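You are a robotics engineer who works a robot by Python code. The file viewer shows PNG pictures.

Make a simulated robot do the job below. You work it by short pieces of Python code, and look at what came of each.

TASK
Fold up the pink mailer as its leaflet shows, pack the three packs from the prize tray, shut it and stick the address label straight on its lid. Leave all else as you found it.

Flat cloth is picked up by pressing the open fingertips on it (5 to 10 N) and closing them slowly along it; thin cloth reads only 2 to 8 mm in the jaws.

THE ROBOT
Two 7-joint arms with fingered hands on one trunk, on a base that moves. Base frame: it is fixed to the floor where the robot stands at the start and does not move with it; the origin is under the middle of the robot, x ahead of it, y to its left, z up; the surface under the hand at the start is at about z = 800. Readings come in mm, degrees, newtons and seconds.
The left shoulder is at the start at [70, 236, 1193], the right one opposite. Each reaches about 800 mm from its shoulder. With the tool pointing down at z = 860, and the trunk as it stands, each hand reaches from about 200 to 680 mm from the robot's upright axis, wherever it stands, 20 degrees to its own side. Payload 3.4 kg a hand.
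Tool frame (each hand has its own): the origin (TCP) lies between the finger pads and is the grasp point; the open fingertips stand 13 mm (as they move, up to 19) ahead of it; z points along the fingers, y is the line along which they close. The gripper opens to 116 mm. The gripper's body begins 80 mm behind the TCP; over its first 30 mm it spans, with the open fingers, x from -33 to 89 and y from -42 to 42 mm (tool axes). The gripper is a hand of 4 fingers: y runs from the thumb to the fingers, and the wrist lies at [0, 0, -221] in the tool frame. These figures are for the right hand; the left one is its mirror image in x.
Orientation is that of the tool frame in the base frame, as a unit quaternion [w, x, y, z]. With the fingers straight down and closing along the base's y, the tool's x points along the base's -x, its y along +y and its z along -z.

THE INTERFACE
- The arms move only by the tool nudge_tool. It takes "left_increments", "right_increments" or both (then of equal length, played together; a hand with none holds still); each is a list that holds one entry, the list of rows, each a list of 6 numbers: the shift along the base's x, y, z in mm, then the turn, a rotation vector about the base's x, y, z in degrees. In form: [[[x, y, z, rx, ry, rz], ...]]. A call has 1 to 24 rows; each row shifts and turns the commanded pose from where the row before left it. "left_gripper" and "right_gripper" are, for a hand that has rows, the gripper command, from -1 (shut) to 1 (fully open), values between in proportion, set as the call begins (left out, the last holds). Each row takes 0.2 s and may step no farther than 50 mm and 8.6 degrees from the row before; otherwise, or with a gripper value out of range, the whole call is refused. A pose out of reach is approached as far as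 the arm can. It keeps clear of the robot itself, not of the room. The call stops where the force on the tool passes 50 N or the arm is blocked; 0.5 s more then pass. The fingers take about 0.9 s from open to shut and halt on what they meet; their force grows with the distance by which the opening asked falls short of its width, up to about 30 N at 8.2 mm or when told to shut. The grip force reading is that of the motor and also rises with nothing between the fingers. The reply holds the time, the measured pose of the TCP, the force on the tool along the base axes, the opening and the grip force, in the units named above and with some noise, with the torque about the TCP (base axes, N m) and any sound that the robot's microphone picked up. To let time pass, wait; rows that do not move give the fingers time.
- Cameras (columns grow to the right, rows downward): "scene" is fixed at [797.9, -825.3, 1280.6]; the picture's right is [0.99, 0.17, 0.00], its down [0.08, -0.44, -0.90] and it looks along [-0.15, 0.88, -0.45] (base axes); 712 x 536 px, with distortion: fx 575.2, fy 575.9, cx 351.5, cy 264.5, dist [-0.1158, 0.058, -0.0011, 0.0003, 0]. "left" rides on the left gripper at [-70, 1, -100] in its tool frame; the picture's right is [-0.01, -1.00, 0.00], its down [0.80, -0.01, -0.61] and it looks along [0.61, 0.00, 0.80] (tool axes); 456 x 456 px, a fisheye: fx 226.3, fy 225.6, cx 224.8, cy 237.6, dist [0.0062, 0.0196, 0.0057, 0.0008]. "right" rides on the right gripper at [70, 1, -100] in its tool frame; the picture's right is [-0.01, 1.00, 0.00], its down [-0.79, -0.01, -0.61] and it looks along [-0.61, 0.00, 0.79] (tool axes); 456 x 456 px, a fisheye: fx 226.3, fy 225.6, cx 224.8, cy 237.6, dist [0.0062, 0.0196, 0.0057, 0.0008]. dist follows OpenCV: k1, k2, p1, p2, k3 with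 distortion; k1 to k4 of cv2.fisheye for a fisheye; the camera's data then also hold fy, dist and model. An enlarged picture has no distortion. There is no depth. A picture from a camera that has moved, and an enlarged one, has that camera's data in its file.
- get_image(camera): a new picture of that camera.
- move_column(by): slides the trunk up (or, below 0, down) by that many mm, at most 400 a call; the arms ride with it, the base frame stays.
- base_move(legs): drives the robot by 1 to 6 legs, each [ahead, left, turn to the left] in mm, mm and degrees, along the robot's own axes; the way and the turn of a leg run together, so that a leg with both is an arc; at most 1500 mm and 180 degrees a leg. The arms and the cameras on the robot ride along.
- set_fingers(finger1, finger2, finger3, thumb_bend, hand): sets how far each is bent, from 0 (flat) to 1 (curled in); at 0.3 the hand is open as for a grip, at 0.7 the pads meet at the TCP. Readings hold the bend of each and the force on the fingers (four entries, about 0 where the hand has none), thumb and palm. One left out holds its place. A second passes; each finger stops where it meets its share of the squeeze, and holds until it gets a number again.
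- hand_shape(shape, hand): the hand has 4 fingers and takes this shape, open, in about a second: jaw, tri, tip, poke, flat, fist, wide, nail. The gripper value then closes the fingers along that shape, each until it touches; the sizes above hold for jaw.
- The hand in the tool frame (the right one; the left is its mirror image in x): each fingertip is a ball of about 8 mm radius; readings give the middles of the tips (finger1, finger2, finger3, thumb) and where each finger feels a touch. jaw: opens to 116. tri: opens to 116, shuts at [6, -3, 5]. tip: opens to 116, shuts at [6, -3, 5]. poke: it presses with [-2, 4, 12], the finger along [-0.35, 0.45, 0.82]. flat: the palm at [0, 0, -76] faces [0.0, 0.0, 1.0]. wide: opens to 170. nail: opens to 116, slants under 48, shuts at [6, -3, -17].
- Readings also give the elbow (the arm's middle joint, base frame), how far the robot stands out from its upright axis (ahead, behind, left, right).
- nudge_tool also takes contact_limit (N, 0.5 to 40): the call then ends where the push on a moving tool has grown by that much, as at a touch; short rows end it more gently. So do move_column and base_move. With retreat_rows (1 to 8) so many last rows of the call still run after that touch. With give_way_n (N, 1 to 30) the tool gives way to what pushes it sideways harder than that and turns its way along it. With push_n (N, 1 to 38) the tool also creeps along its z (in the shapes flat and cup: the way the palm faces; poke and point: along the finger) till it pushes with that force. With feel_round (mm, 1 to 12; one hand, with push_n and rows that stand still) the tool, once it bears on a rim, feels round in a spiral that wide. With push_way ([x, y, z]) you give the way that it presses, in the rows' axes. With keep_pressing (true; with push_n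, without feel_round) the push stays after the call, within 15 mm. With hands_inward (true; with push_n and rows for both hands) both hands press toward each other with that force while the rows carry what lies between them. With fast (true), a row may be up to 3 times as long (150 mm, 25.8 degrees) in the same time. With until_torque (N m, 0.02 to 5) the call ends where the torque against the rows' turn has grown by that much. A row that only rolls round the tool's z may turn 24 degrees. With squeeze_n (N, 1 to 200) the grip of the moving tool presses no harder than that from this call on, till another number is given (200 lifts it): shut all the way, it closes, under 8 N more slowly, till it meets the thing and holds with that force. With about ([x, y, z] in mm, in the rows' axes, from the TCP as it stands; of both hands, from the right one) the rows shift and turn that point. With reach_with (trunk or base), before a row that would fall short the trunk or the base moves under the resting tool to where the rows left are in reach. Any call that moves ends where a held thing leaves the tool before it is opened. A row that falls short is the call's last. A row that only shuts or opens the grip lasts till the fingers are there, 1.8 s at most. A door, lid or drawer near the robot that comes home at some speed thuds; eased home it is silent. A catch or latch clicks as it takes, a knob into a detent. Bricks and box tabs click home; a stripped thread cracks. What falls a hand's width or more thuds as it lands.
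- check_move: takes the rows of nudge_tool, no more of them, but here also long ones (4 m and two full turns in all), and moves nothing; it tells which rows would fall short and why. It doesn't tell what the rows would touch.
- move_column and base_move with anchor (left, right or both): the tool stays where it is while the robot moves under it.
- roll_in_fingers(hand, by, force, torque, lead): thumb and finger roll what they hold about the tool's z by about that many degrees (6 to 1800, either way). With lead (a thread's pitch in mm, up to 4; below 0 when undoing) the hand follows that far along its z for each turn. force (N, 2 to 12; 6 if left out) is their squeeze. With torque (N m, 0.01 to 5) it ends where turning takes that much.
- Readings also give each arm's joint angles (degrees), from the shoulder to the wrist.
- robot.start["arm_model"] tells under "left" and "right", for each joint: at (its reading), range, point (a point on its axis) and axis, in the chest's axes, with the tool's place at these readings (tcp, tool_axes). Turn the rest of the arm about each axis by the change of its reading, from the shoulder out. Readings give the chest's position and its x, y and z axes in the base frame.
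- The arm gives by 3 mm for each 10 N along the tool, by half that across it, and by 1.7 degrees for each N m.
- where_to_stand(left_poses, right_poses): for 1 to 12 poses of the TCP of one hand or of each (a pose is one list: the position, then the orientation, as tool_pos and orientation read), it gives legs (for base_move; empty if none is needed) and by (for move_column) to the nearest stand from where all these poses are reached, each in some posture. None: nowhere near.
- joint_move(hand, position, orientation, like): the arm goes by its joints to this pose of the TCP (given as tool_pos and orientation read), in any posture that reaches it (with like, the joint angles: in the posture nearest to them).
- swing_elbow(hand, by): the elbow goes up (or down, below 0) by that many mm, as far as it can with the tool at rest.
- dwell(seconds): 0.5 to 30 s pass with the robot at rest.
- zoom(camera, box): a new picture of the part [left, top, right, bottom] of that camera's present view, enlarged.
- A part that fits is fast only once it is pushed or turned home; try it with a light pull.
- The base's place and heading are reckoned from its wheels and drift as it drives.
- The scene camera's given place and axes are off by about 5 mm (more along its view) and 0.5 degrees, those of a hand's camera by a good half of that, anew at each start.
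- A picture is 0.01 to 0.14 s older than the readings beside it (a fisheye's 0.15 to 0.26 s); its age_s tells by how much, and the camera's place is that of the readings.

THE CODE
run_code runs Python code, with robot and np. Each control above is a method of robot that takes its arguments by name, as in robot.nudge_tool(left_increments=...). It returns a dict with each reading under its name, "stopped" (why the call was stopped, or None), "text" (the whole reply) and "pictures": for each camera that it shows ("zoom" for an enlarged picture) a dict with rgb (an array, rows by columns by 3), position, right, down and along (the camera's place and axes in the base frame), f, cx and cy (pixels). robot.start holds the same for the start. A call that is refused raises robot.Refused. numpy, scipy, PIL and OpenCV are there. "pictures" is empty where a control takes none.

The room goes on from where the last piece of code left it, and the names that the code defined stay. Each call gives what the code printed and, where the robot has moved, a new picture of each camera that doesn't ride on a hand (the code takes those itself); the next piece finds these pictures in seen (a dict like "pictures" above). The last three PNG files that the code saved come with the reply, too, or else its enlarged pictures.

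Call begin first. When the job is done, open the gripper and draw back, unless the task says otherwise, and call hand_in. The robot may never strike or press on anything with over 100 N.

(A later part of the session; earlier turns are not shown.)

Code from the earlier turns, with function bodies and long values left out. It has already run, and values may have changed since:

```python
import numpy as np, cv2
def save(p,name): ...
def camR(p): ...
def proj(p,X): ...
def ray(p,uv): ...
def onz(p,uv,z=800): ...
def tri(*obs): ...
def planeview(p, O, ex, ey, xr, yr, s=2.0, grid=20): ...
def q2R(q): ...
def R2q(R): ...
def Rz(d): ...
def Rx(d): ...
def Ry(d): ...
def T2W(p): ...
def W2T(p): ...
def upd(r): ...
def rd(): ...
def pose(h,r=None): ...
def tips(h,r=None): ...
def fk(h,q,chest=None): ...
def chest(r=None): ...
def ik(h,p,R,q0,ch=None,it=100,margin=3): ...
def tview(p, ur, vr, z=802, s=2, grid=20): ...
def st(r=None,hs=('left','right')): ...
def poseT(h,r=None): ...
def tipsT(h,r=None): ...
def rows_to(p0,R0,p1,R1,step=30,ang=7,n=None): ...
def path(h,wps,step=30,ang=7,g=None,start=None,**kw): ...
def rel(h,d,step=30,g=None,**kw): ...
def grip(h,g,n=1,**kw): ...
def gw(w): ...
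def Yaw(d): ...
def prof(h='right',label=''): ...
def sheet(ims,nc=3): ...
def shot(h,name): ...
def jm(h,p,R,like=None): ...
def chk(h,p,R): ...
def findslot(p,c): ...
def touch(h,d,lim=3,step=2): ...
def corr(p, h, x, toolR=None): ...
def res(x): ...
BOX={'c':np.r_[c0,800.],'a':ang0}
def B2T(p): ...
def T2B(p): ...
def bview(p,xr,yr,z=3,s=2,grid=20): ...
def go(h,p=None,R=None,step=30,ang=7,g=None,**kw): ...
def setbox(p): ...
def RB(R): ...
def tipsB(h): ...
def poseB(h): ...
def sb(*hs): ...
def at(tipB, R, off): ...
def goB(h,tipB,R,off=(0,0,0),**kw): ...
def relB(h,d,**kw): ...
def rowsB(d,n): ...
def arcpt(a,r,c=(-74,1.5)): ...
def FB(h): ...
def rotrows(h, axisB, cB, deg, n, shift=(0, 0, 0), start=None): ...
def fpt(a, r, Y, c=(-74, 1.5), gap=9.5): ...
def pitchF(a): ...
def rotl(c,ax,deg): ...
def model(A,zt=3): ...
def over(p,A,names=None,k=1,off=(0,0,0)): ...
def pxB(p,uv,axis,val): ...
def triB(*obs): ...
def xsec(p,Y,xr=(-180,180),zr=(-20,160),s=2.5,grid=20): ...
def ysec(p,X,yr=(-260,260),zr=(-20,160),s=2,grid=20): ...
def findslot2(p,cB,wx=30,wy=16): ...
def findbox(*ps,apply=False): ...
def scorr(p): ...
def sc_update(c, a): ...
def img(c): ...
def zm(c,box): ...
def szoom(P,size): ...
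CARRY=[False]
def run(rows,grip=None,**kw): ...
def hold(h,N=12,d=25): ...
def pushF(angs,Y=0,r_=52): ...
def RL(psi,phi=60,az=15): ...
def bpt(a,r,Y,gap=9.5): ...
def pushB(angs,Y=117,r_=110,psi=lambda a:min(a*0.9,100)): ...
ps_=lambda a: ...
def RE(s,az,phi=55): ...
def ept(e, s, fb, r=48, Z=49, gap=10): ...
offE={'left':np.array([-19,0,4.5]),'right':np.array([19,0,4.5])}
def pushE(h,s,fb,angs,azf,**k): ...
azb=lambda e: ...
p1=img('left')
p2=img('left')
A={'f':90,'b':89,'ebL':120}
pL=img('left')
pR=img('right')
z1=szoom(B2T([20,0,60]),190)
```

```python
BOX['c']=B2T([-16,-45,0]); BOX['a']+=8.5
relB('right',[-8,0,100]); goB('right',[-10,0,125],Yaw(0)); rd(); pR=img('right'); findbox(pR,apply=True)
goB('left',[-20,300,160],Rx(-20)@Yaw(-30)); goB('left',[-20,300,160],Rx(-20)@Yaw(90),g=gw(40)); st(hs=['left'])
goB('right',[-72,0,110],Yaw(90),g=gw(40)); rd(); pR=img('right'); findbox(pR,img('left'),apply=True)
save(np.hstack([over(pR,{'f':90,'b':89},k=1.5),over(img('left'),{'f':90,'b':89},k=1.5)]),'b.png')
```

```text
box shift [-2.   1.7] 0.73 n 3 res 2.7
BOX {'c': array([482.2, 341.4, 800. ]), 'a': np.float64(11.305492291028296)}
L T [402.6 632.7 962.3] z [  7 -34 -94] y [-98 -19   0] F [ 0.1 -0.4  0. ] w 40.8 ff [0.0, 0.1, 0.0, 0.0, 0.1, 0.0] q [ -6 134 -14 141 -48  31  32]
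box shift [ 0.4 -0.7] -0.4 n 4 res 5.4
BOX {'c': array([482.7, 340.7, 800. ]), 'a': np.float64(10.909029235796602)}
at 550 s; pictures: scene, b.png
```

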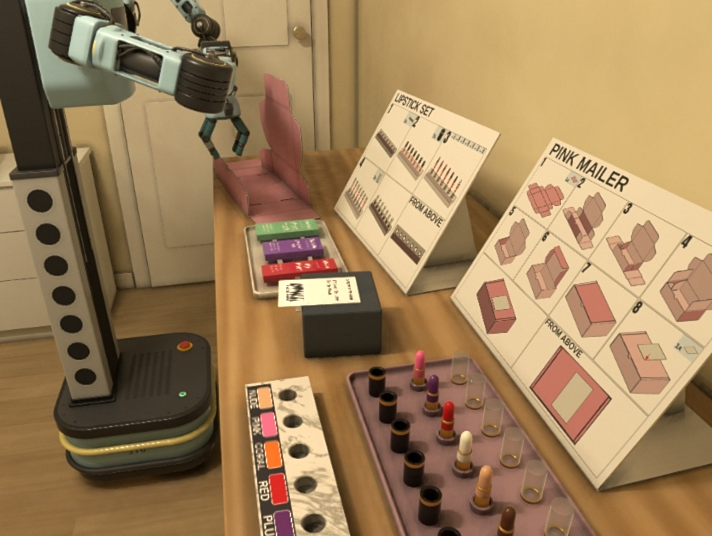

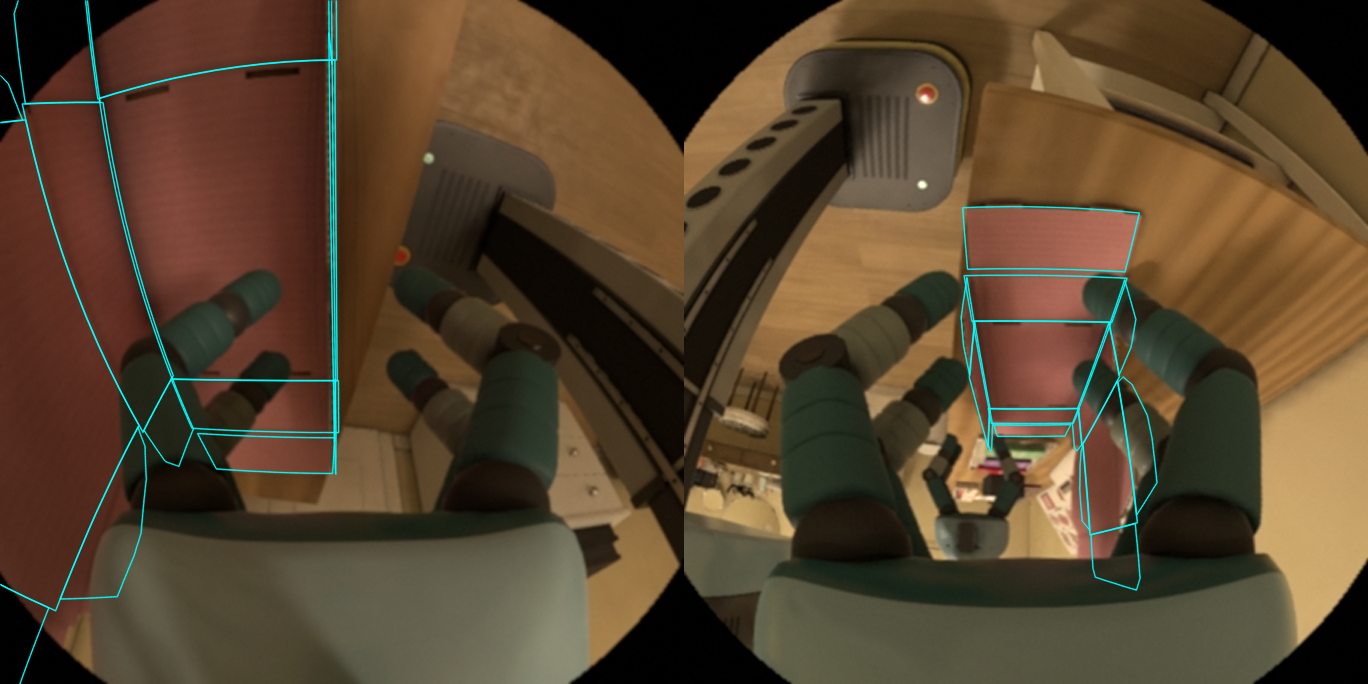

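```python
goB('right',[-73,0,46],Yaw(90)); grip('right',-1,n=4,squeeze_n=15); sb('right')
CARRY[0]=True
pB,RBh=poseB('right'); BOX['c']=np.array([505,440,800.]); BOX['a']=0
go('right',B2T(pB+[0,0,1]),RB(RBh),step=8,ang=1.5); relB('right',[0,0,-1]); sb('right')
CARRY[0]=False
grip('right',gw(40),n=4,squeeze_n=200); relB('right',[0,0,65])
try:
    r=jm('left',[480,760,1000],Rx(-20)@Yaw(90),like=[60,70,-70,100,-75,75,40])
except robot.Refused as e: print('refused',e)
st()
upd(robot.base_move(legs=[[0,45,0]])); print(W2T(chest()[0])); st()
goB('right',[-25,-10,125],Yaw(0),g=1); rd(); pR=img('right'); findbox(pR,apply=True)
z1=szoom(B2T([20,0,60]),190); findbox(z1)
save(over(z1,{'f':90,'b':89}),'a.png'); save(over(pR,{'f':90,'b':89},k=1.5),'b.png')
```

```text
R B [-74.4  -0.   48.2] z [   0    0 -100] F [-0.5 -0.6 -0.6] w 0.0 ff [14.4, 14.1, 14.7, 0.1, 13.8] tips [[-82, -20, 45], [-83, 19, 44], [-70, 19, 44], [-70, -19, 44]]
R B [-74.4  -0.4  48.4] z [  -1    0 -100] F [-0.6  0.4 -0.2] w 0.0 ff [13.2, 14.4, 14.4, 0.0, 12.6] tips [[-82, -20, 45], [-83, 19, 45], [-70, 19, 44], [-70, -20, 44]]
L T [ 480.   759.5 1000.7] z [  0 -35 -94] y [-100    0    0] F [-0.7  0.3 -0.4] w 40.4 ff [0.1, 0.1, 0.0, 0.1, 0.0, 0.1] q [ 39  91 -38 108 -69  85  17]
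R T [433.6 439.4 912.3] z [  -1    0 -100] y [-100   -1    1] F [-0.2 -0.4  0.2] w 40.4 ff [0.0, 0.0, 0.1, 0.1, 0.0, 0.1] q [ 69   9 -83 103  71 -98 -89]
[  85.2  433.6 1197.1]
L T [ 480.6  803.6 1000.8] z [  0 -34 -94] y [-100    0    0] F [0.6 0.3 0.4] w 40.4 ff [0.1, 0.0, 0.0, 0.0, 0.1, 0.0] q [ 40  91 -38 108 -70  85  17]
R T [433.2 484.1 913.3] z [  -1    0 -100] y [-100   -1    1] F [-0.4 -0.2 -0.7] w 40.4 ff [0.0, 0.1, 0.0, 0.0, 0.0, 0.0] q [ 69   9 -83 103  71 -98 -89]
box shift [ 0.3 -0.1] -0.07 n 2 res 2.1
BOX {'c': array([505.3, 439.9, 800. ]), 'a': np.float64(-0.06868635214911674)}
box shift [ 1.7 -0.4] -0.55 n 3 res 2.1
at 567 s; pictures: scene, a.png, b.png
```

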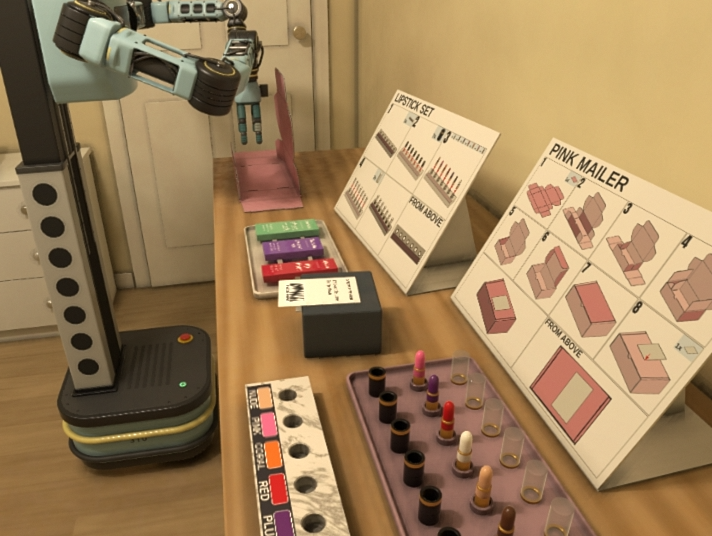

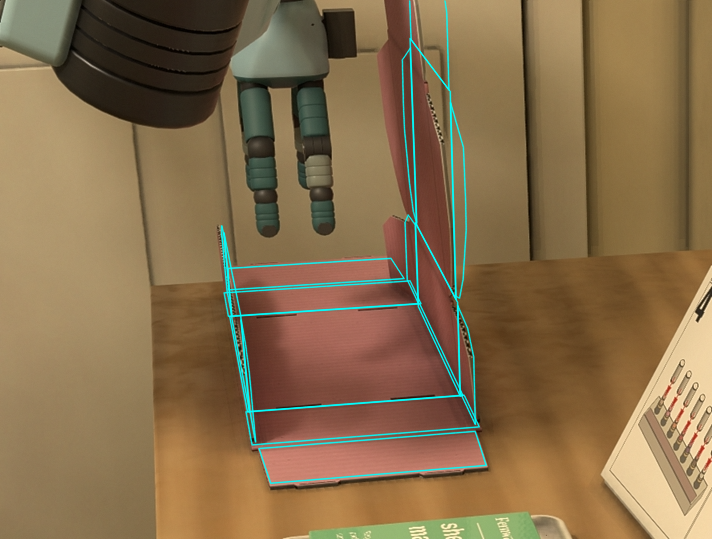

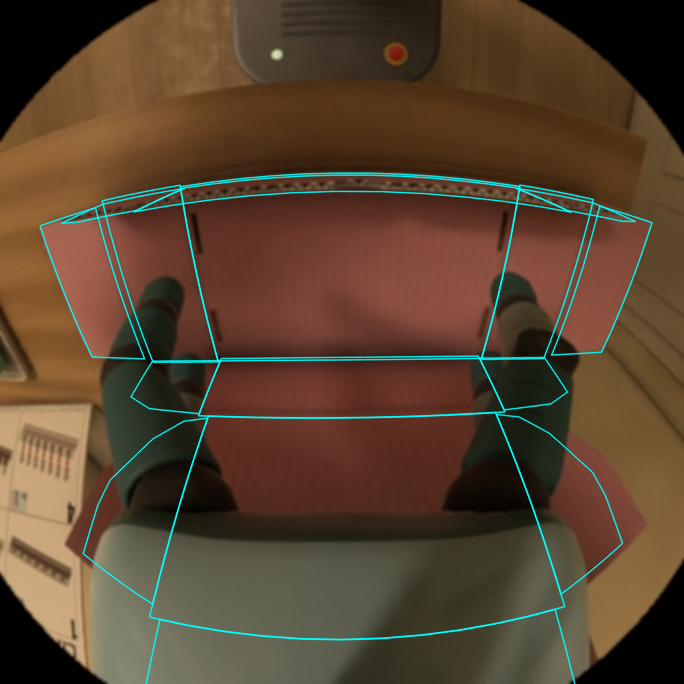

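```python
class Abort(Exception): pass
def sweep(h,wps,off,lim=5,step=6,show=True,n0=2):
    for lab,pt,R in wps:
        goB(h,pt,R,off,step=step); r=run({h:[[0.]*6]*n0}); F=FB(h)
        p,Rh=poseB(h); snd=[l for l in r['text'].split('\n') if any(k in l.lower() for k in ('sound','click','thud','heard'))]
        if show: print(lab,'F',F,'at',p+Rh@np.asarray(off,float),'ff',r[h+'_finger forces'][:5],snd or '')
        if np.linalg.norm(F)>lim: raise Abort('force %s at %s'%(F,lab))
goB('right',[-18,-25,26],Yaw(0)); hold('right',20); sb('right')
def RE(s,phi=35): return Rx(-phi*s)@Yaw(90)
def offEar(h,fb): return np.array([19 if h=='left' else -19,-28*fb,5.])
def ept(e,s,fb,r=48,Z=40,gap=8.5):
    c,sn=np.cos(np.radians(e)),np.sin(np.radians(e))
    return np.array([fb*(74-r*sn+gap*c),s*(112+r*c+gap*sn),Z])
o=offEar('left',1)
goB('left',[90,225,60],RE(1),o,g=gw(40)); st(hs=['left'])
goB('left',[90,200,40],RE(1),o); rd(); p1=img('left')
save(over(p1,{'f':90,'b':94,'ebL':15,'dL':20},k=1.5),'b.png')
```

```text
STOP: stopped in row 10 (right hand): the force on the tool changed by as mu
R B [-14.3 -23.3  14.6] z [   0    0 -100] F [-2.  -4.  20.2] w 115.6 ff [7.0, 4.2, 3.9, 0.1, 5.1] tips [[-33, 42, 10], [5, 42, 9], [5, -90, 10], [-33, -90, 11]]
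L T [566.1 682.4 851.1] z [ -1 -57 -82] y [-100    1    1] F [-0.4 -0.4 -0.1] w 40.4 ff [0.1, 0.0, 0.0, 0.0, 0.1, 0.0] q [ 37  55 -46  83 -82  75  12]
  >> None ['right_touch: [[19.5, 67.2, 10.0], [-18.7, 65.7, 9.8], [-19.1, -65.5, 10.3], [17.9, -66.2, 10.0]]']
at 578 s; pictures: scene, b.png
```

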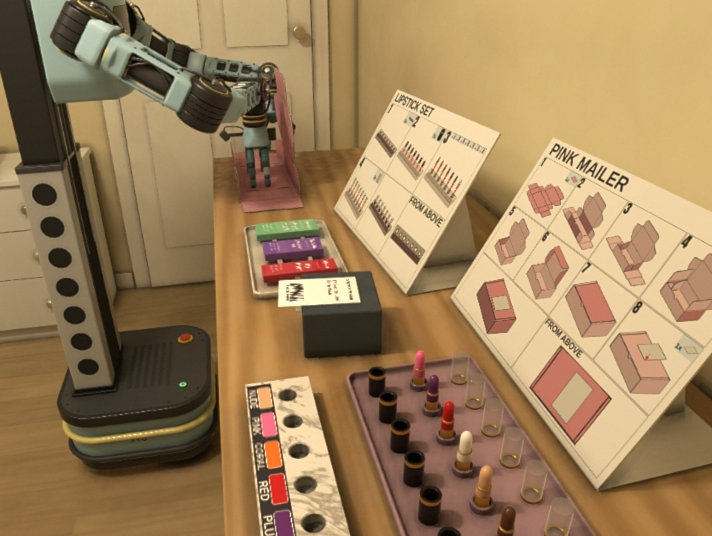

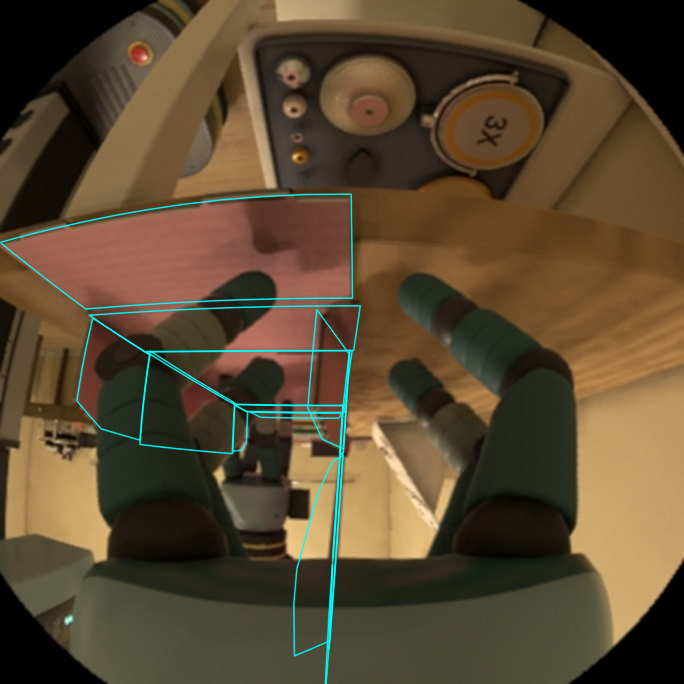

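```python
goB('left',[86,162,40],RE(1),o,step=8)
sweep('left',[(e,ept(e,1,1,r=50),RE(1)) for e in (10,25,40,55,70,85,100,111,121)],o)
p1=img('left'); z0=szoom(B2T([0,100,40]),90)
sweep('left',[(e,ept(e,1,1,r=50),RE(1)) for e in (100,80)],o)
relB('left',[0,50,25]); rd(); p2=img('left')
A={'f':90,'b':94,'ebL':120}
save(np.hstack([over(p1,A,names=['base','b','ebL'],k=1.5),over(p2,{**A,'ebL':88},names=['base','b','ebL'],k=1.5)]),'b.png')
save(bview(img('right'),(-100,100),(40,200),z=60,s=3),'a.png')
```

```text
10 F [ 0.4  0.  -0.2] at [ 72.3 164.4  41. ] ff [0.0, 0.0, 0.1, 0.0, 0.0] 
25 F [0.3 0.1 0.5] at [ 60.9 159.5  41. ] ff [0.0, 0.1, 0.6, 0.1, 0.0] 
40 F [8.9 4.3 2.5] at [ 52.2 157.6  40.1] ff [0.0, 0.1, 10.0, 0.1, 0.0] 
Traceback (most recent call last):
  File "code56", line 3, in <module>
    sweep('left',[(e,ept(e,1,1,r=50),RE(1)) for e in (10,25,40,55,70,85,100,111,121)],o)
    ~~~~~^^^^^^^^^^^^^^^^^^^^^^^^^^^^^^^^^^^^^^^^^^^^^^^^^^^^^^^^^^^^^^^^^^^^^^^^^^^^^^^
  File "code55", line 8, in sweep
    if np.linalg.norm(F)>lim: raise Abort('force %s at %s'%(F,lab))
                              ^^^^^^^^^^^^^^^^^^^^^^^^^^^^^^^^^^^^^
Abort: force [8.9 4.3 2.5] at 40
at 585 s; pictures: scene
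```

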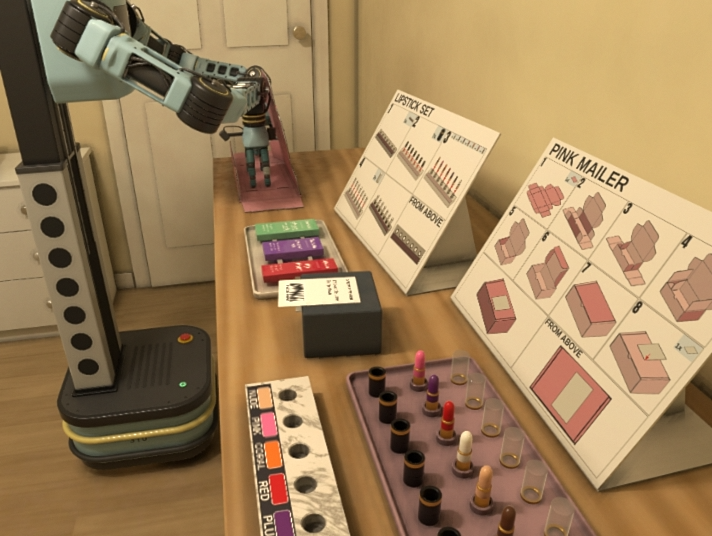

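```python
p1=img('left'); save(zm('left',[150,130,330,330]),'a.png'); save(szoom(B2T([50,120,40]),70),'b.png'); save(zm('right',[250,150,456,350]),'c.png'); sb()
```

```text
L B [ 24.1 175.7  33.1] z [  1 -58 -82] F [8.9 4.3 2.5] w 40.5 ff [0.0, 0.1, 10.0, 0.1, 0.0] tips [[-4, 188, 18], [-3, 158, 40], [53, 158, 40], [52, 189, 19]]
R B [-16.  -23.4  15.1] z [   1    1 -100] F [-3.3 -2.8 20.7] w 115.4 ff [3.8, 9.1, 4.8, 0.0, 3.9] tips [[-35, 42, 11], [2, 44, 11], [4, -90, 9], [-35, -90, 9]]
at 585 s; pictures: a.png, b.png, c.png
```

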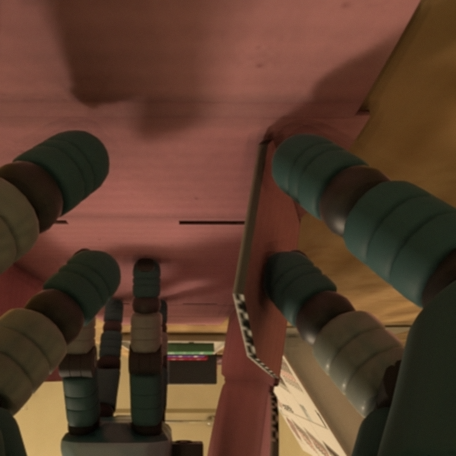

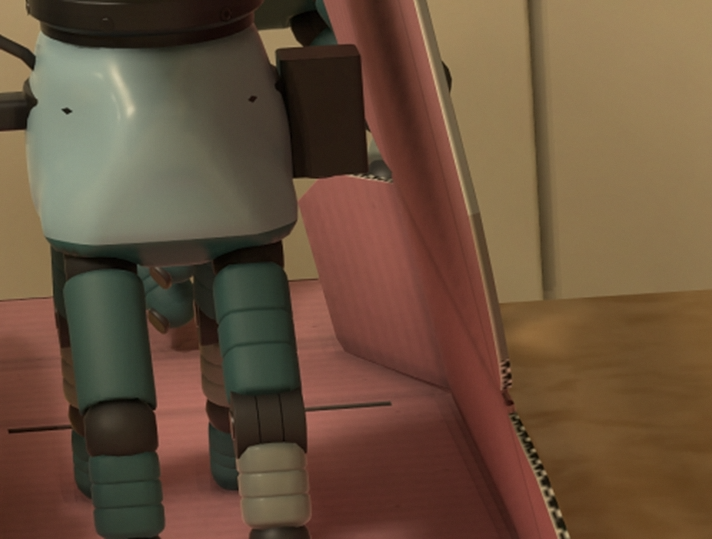

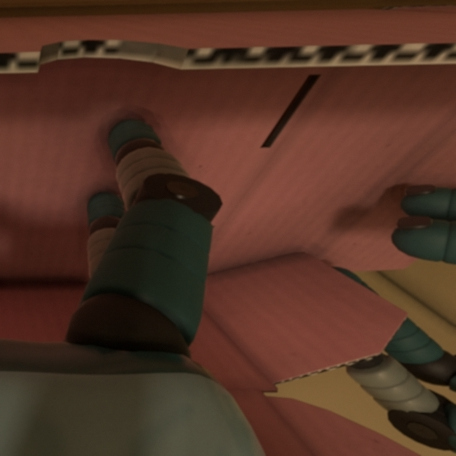

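```python
goB('left',[88,166,40],RE(1),o,step=8); rd(); sb('left')
relB('right',[0,0,14]); rd(); findbox(img('right')); findbox(szoom(B2T([0,0,0]),130))
goB('right',[28,-25,27],Yaw(0),step=6); hold('right',20); sb()
z1=szoom(B2T([30,0,80]),160); findbox(z1); save(over(z1,{'f':90,'b':87}),'a.png'); save(xsec(z1,-181,(-140,160),(-20,200)),'c.png')
```

```text
L B [ 56.6 182.2  32.9] z [ -1 -57 -82] F [ 0.5 -0.4  0.1] w 40.5 ff [0.0, 0.1, 0.0, 0.0, 0.0] tips [[29, 195, 18], [29, 165, 40], [84, 163, 39], [85, 195, 18]]
slots [] []
box shift [-1.8 -1.4] 1.24 n 2 res 1.5
STOP: stopped in row 9 (right hand): the force on the tool changed by as muc
L B [ 57.  183.6  31.3] z [ -1 -57 -82] F [ 0.1 -0.1 -0.1] w 40.5 ff [0.1, 0.0, 0.0, 0.0, 0.0] tips [[29, 196, 17], [30, 166, 39], [84, 165, 38], [85, 197, 17]]
R B [ 26.3 -23.6  13.5] z [   0    0 -100] F [-1.  -1.5 21.9] w 115.5 ff [4.4, 6.6, 4.2, 0.1, 6.5] tips [[7, 44, 10], [46, 44, 8], [45, -91, 10], [8, -91, 9]]
slots [(-38.4, -109)] [array([ -39.5, -111.1])]
at 595 s; pictures: scene, a.png, c.png
```

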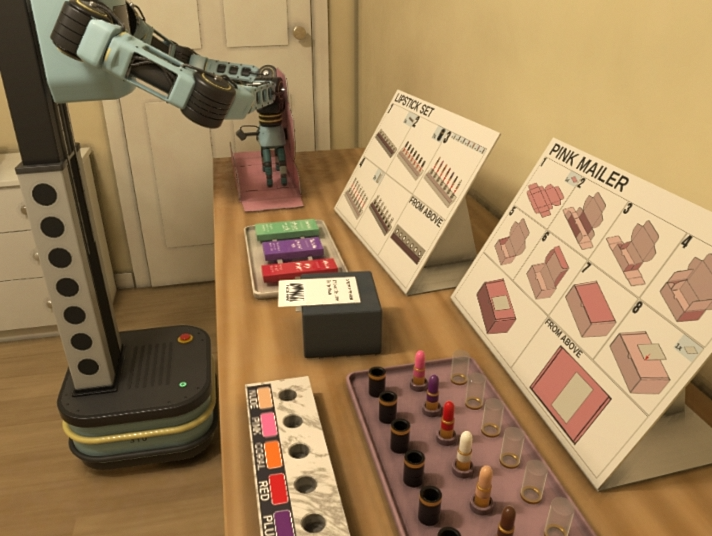

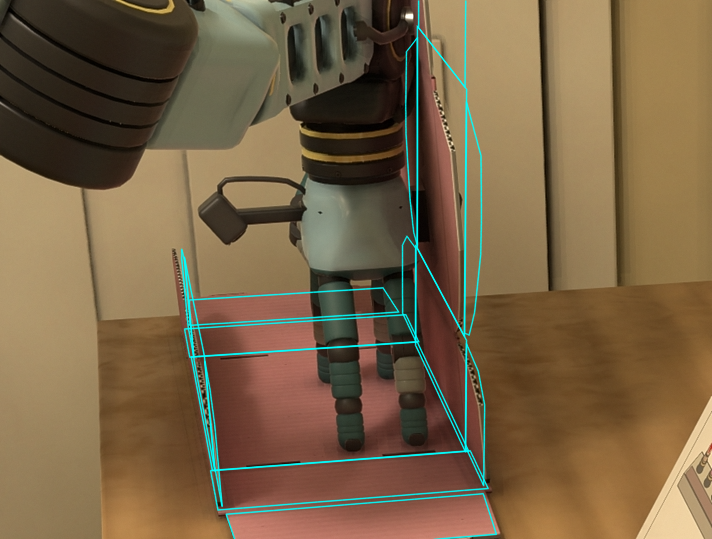

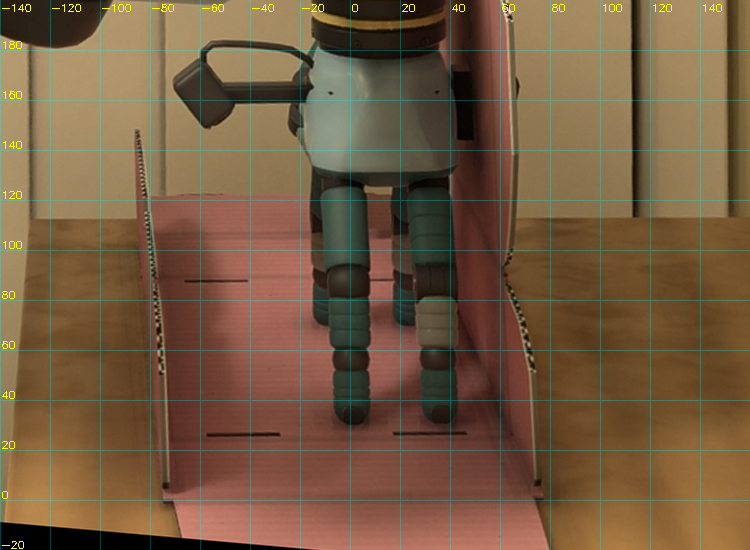

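```python
sc_update([1.7,-0.4],-0.55)
BOX['c']=B2T([-3.0,-1,0]); BOX['a']+=1.6
relB('right',[0,0,12]); goB('right',[42,-20,25],Yaw(0),step=4); hold('right',20); sb('right')
z1=szoom(B2T([30,0,80]),160); save(xsec(z1,-181,(-140,160),(-20,200)),'c.png')
PH=27
def ept(e,s,fb,r=48,Z=31,gap=8.5):
    c,sn=np.cos(np.radians(e)),np.sin(np.radians(e))
    return np.array([fb*(74-r*sn+gap*c),s*(112+r*c+gap*sn),Z])
goB('left',[86,166,31],RE(1,PH),o,step=8)
sweep('left',[(e,ept(e,1,1,r=54),RE(1,PH)) for e in (10,20,30,40,55)],o,lim=4)
save(zm('left',[150,130,330,330]),'a.png')
```

```text
STOP: stopped in row 9 (right hand): the force on the tool changed by as muc
R B [ 40.9 -19.   14.2] z [   1    0 -100] F [ 0.8 -0.9 18.7] w 115.6 ff [3.9, 4.7, 5.1, 0.1, 5.2] tips [[22, 47, 9], [61, 47, 10], [60, -86, 9], [23, -86, 10]]
10 F [0.2 0.5 0.4] at [ 72.8 166.4  30.9] ff [0.0, 0.0, 0.3, 0.0, 0.1] 
20 F [-0.  -1.   0.4] at [ 62.7 165.7  31.2] ff [0.6, 0.0, 0.7, 0.0, 0.0] 
30 F [1.1 0.4 0.1] at [ 55.4 163.1  28.7] ff [0.0, 0.1, 0.9, 0.0, 0.1] 
40 F [ 1.1  0.4 -1.3] at [ 46.8 159.9  31.6] ff [0.0, 0.1, 1.0, 0.0, 0.0] 
55 F [ 0.2 -0.4  0.2] at [ 32.8 149.   29.3] ff [0.0, 0.0, 0.8, 0.0, 0.0]
at 611 s; pictures: scene, c.png, a.png
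```

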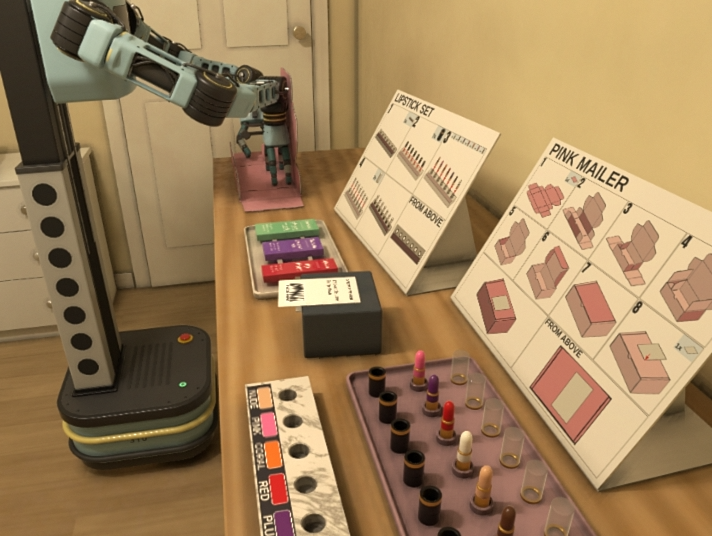

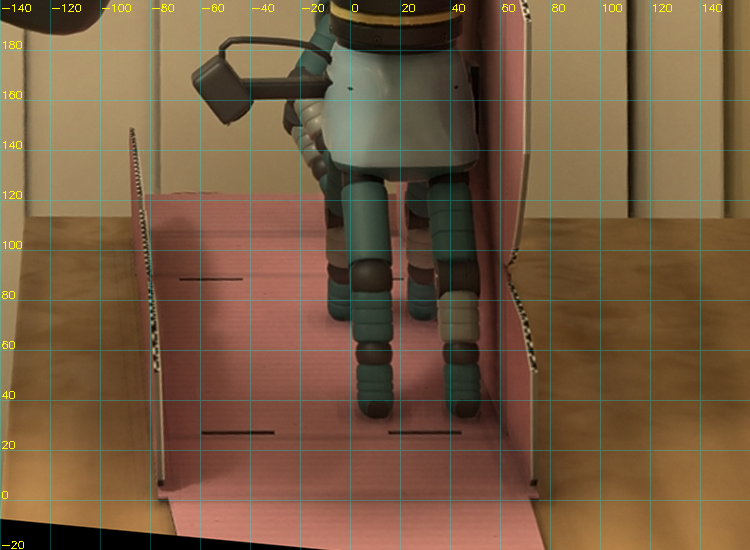

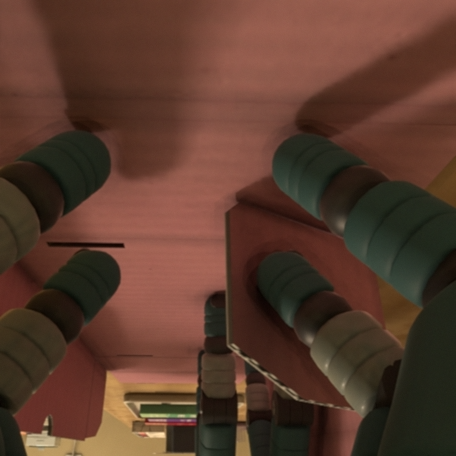

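```python
sweep('left',[(e,ept(e,1,1,r=52,Z=34),RE(1,PH)) for e in (70,85,100,111,121)],o,lim=4)
p1=img('left')
sweep('left',[(e,ept(e,1,1,r=52,Z=34),RE(1,PH)) for e in (100,80)],o,lim=4)
relB('left',[0,45,35]); rd(); p2=img('left')
A={'f':90,'b':90,'ebL':120}
save(np.hstack([over(p1,A,names=['base','b','ebL'],k=1.5),over(p2,{**A,'ebL':88},names=['base','b','ebL'],k=1.5)]),'b.png')
save(over(img('right'),{**A,'ebL':88},names=['base','b','ebL'],k=2),'a.png')
```

```text
70 F [-0.2  1.1 -0.3] at [ 28.5 137.5  35.4] ff [0.0, 0.0, 0.8, 0.0, 0.0] 
85 F [1.3 0.3 1. ] at [ 23.4 126.7  34.9] ff [0.1, 0.0, 0.8, 0.0, 0.1] 
100 F [-0.1  1.2 -0.5] at [ 20.8 110.1  32.5] ff [0.0, 0.1, 0.6, 0.0, 0.0] 
111 F [-0.6  1.1 -0.5] at [ 20.8 101.5  34.9] ff [0.0, 0.1, 0.7, 0.1, 0.0] 
121 F [-0.1  0.6  0. ] at [27.4 94.1 34.4] ff [0.0, 0.0, 0.8, 0.1, 0.0] 
100 F [-0.7  0.9 -1.2] at [ 19.9 109.6  33.8] ff [0.0, 0.0, 0.4, 0.0, 0.0] 
80 F [-0.3 -0.1 -0.8] at [ 25.4 129.5  32.5] ff [0.0, 0.1, 0.0, 0.1, 0.1]
at 626 s; pictures: scene, b.png, a.png
```

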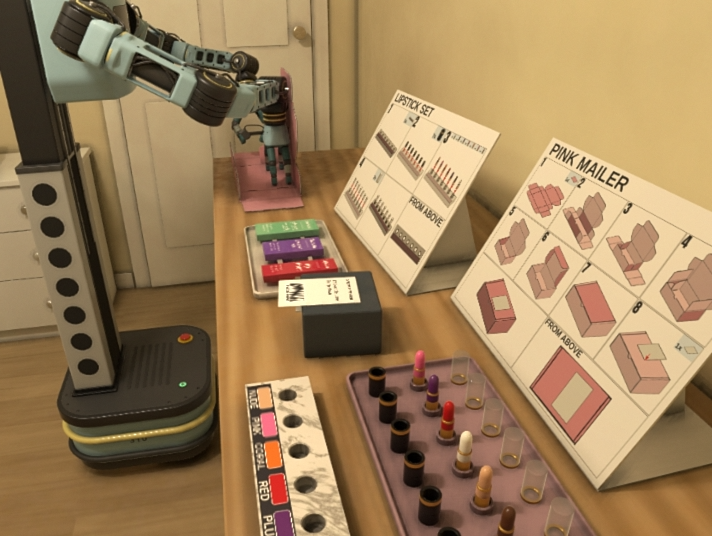

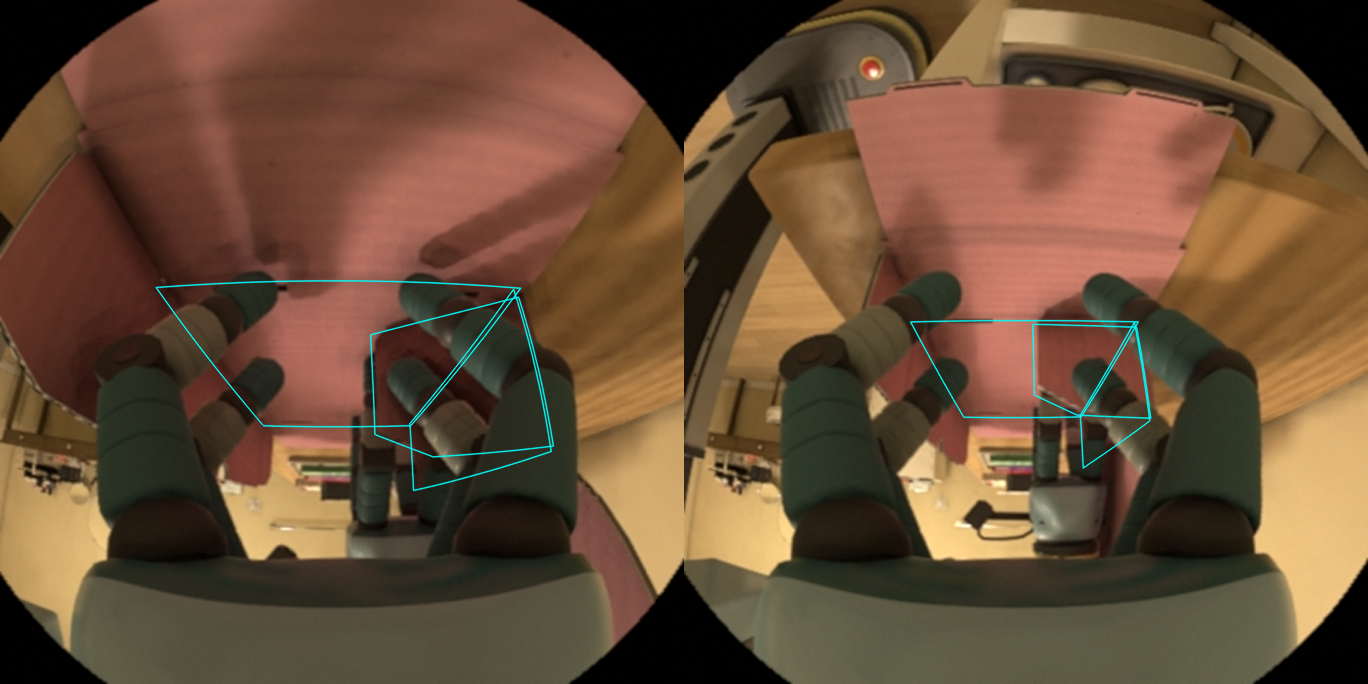

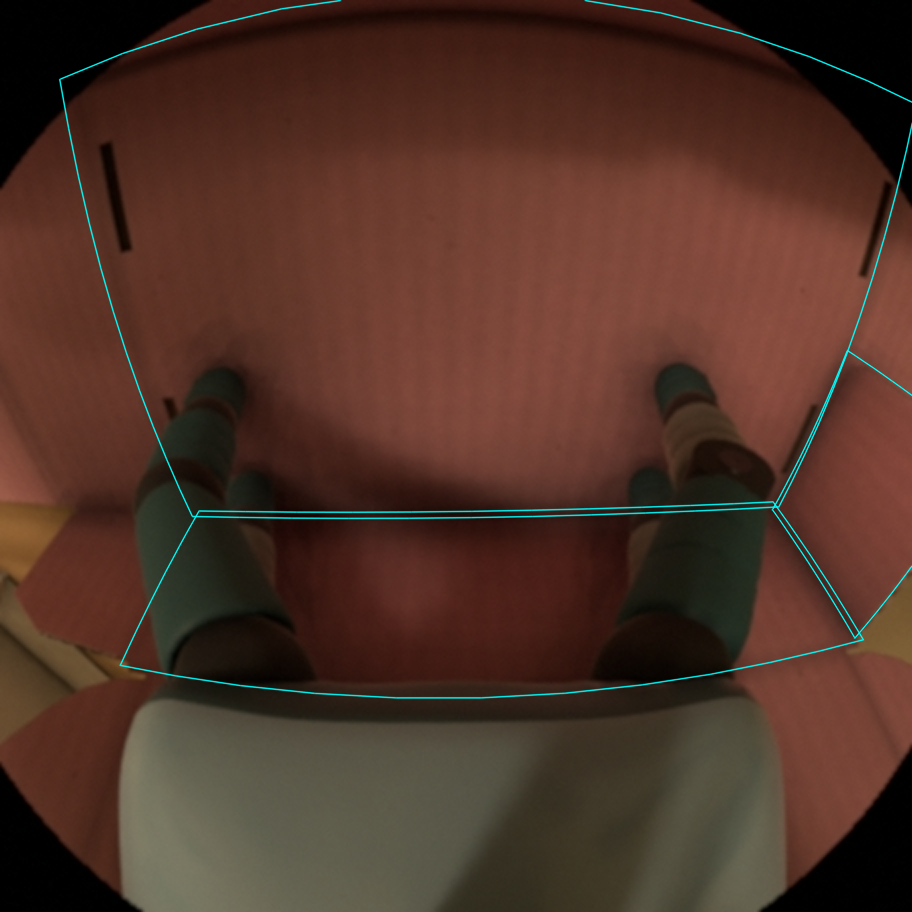

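```python
relB('right',[-3,0,14]); goB('right',[0,-10,60],Yaw(0),step=10); rd(); findbox(img('right'),szoom(B2T([0,0,0]),130))
goB('right',[-42,-20,27],Yaw(0),step=6); hold('right',20); sb('right')
o=offEar('left',-1)
goB('left',[-60,215,60],RE(1,PH),o); goB('left',[-96,205,34],RE(1,PH),o); goB('left',[-94,166,33],RE(1,PH),o,step=8)
sweep('left',[(e,ept(e,1,-1,r=54,Z=33),RE(1,PH)) for e in (0,10,20,30,40,55)],o,lim=4)
sweep('left',[(e,ept(e,1,-1,r=52,Z=34),RE(1,PH)) for e in (70,85,100,111,121,100,80)],o,lim=4)
relB('left',[0,45,35]); rd(); p2=img('left')
A={'f':90,'b':91,'ebL':87,'efL':87}
save(over(p2,A,names=['base','b','ebL','f','efL'],k=1.5),'b.png')
save(over(img('right'),A,names=['base','b','ebL','f','efL'],k=2),'a.png')
```

```text
box shift [-1.7  1.8] 0.37 n 5 res 2.4
STOP: stopped in row 8 (right hand): the force on the tool changed by as muc
R B [-41.5 -20.9  13.6] z [   0    0 -100] F [-1.3 -1.6 19.7] w 115.9 ff [3.6, 5.6, 4.8, 0.1, 6.4] tips [[-61, 46, 9], [-23, 46, 9], [-22, -88, 9], [-60, -88, 8]]
0 F [ 0.2 -0.1 -0.1] at [-82.9 165.1  34.6] ff [0.1, 0.0, 0.0, 0.0, 0.0] 
10 F [-1.  -0.4  0. ] at [-73.9 167.9  33.5] ff [0.0, 0.6, 0.0, 0.0, 0.0] 
20 F [-1.3  0.3 -0.6] at [-63.1 165.3  33.6] ff [0.1, 1.0, 0.0, 0.1, 0.0] 
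30 F [-0.4 -0.6  1. ] at [-55.  163.9  31.7] ff [0.1, 0.9, 0.1, 0.1, 0.1] 
40 F [-1.   0.5 -1. ] at [-45.7 158.   34. ] ff [0.1, 0.8, 0.1, 0.0, 0.1] 
55 F [-1.4  0.2 -0.6] at [-33.6 148.6  32.3] ff [0.1, 1.0, 0.0, 0.0, 0.1] 
70 F [-0.1  0.6 -0.7] at [-28.4 137.3  32.9] ff [0.0, 0.8, 0.0, 0.1, 0.0] 
85 F [-1.3  1.8 -0.3] at [-22.6 125.   34.3] ff [0.0, 0.9, 0.1, 0.0, 0.1] 
100 F [-1.   1.  -0.4] at [-21.4 112.2  35.3] ff [0.0, 0.6, 0.3, 0.0, 0.0] 
111 F [ 0.2  1.  -0.4] at [-21.4 100.8  33.2] ff [0.0, 0.6, 0.6, 0.1, 0.0] 
121 F [1.5 0.7 0.1] at [-24.2  94.   34.7] ff [0.1, 0.9, 0.7, 0.0, 0.0] 
100 F [ 0.4  0.9 -0.3] at [-22.4 111.4  34. ] ff [0.0, 0.3, 0.4, 0.0, 0.1] 
80 F [ 1.3 -0.1  0. ] at [-24.5 128.3  32.4] ff [0.0, 0.0, 0.0, 0.0, 0.0]
at 664 s; pictures: scene, b.png, a.png
```

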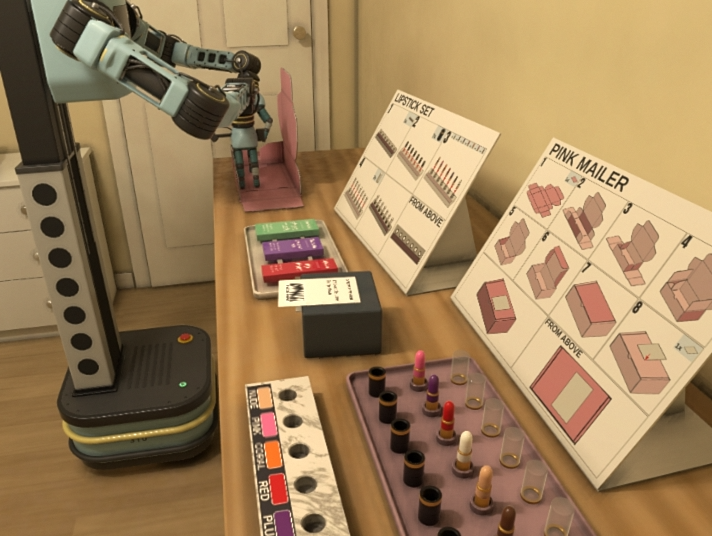

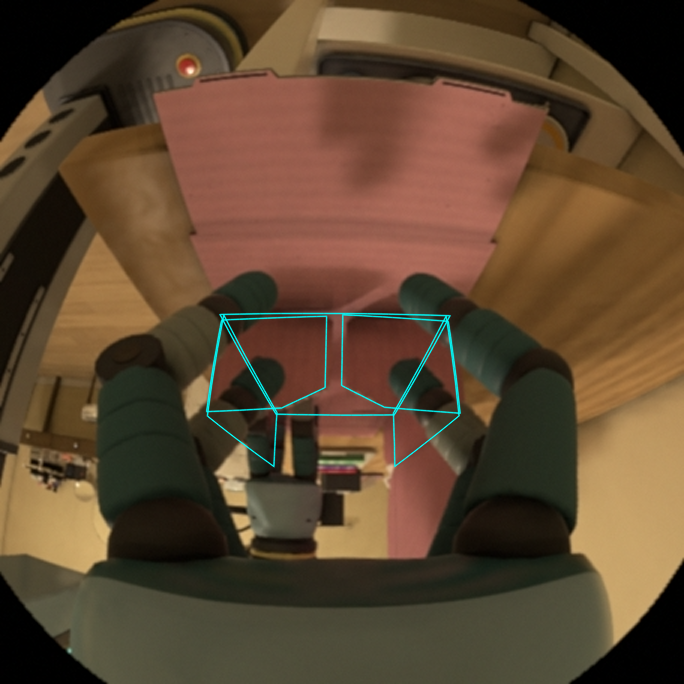

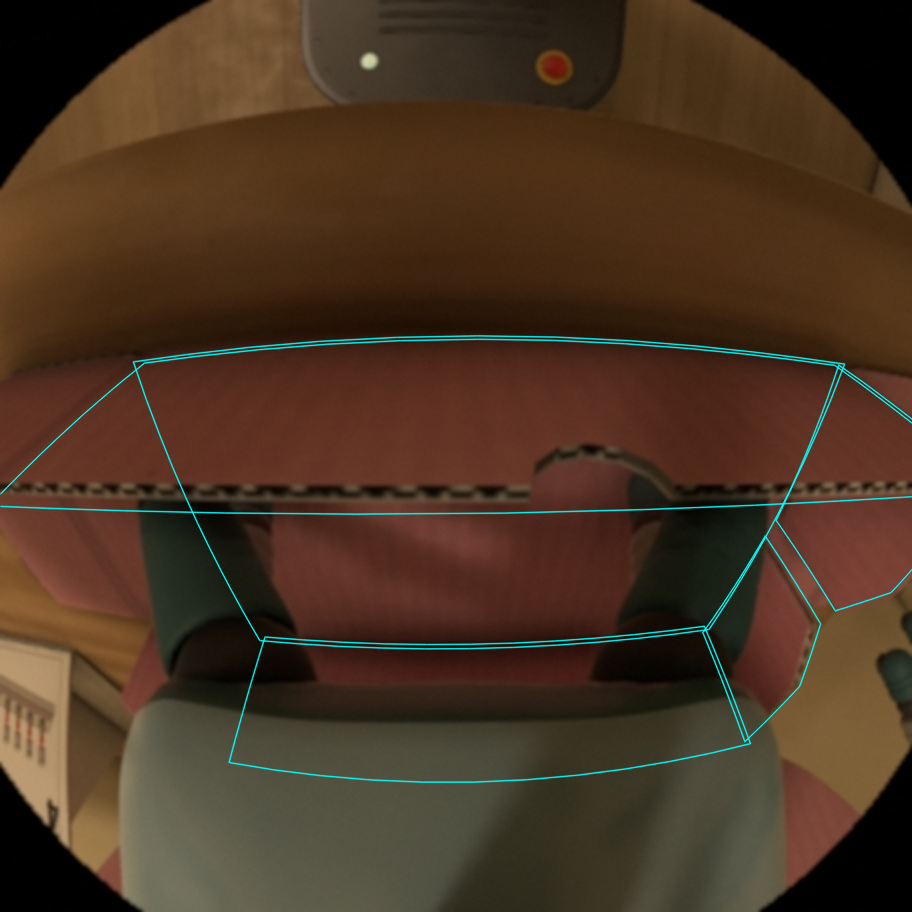

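```python
relB('right',[6,0,14]); goB('right',[-25,-20,125],Yaw(0)); rd(); findbox(img('right'),szoom(B2T([0,0,0]),130),apply=True)
goB('right',[-25,-230,125],Yaw(90),g=gw(40))
goB('left',[-20,215,130],Yaw(110),g=1); goB('left',[-20,150,125],Yaw(170)); goB('left',[-10,18,120],Yaw(180)); st(hs=['left'])
rd(); findbox(img('left'))
goB('left',[10,18,40],Yaw(180)); goB('left',[42,18,26],Yaw(180),step=5); hold('left',20); sb('left'); st(hs=['left'])
o=offEar('right',1)
goB('right',[60,-225,70],RE(-1,PH),o); goB('right',[96,-205,34],RE(-1,PH),o); rd(); st(hs=['right'])
save(over(img('right'),{'f':90,'b':90},k=1.5),'b.png')
```

```text
box shift [0.4 1. ] -0.46 n 4 res 2.2
BOX {'c': array([502.6, 439.9, 800. ]), 'a': np.float64(1.067203870141091)}
L T [490.7 457.1 921. ] z [   0    0 -100] y [   2 -100    0] F [-0.7  0.4  0. ] w 114.9 ff [0.1, 0.0, 0.0, 0.0, 0.1, 0.0] q [  56   19  -66  104 -119  107  165]
slots [] []
STOP: stopped in row 8 (left hand): the force on the tool changed by as much
L B [41.7 21.  14.4] z [   0    0 -100] F [ 0.1  1.9 21.7] w 116.1 ff [3.3, 7.1, 4.1, 0.1, 6.2] tips [[23, -45, 10], [62, -45, 9], [60, 89, 9], [24, 88, 9]]
L T [543.9 461.7 814.4] z [   0    0 -100] y [   2 -100    0] F [ 0.   1.9 21.7] w 116.1 ff [3.3, 7.1, 4.1, 0.1, 6.2, 0.0] q [  52   16  -72   82 -126   91  152]
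  >> None ['left_touch: [[-19.0, 66.8, 10.3], [19.0, 65.8, 11.1], [18.7, -67.3, 11.0], [-19.5, -67.1, 10.3]]']
R T [574.5 219.4 830.6] z [ -1  46 -89] y [-100   -2    0] F [ 0.1 -0.7 -1. ] w 38.9 ff [0.1, 0.0, 0.0, 0.1, 0.1, 0.0] q [  54   53  -70   84   95  -66 -159]
  >> None ['left_touch: [[-19.4, 65.6, 10.9], [19.0, 66.1, 10.9], [19.1, -65.3, 11.4], [-17.9, -66.4, 10.5]]']
at 688 s; pictures: scene, b.png
```

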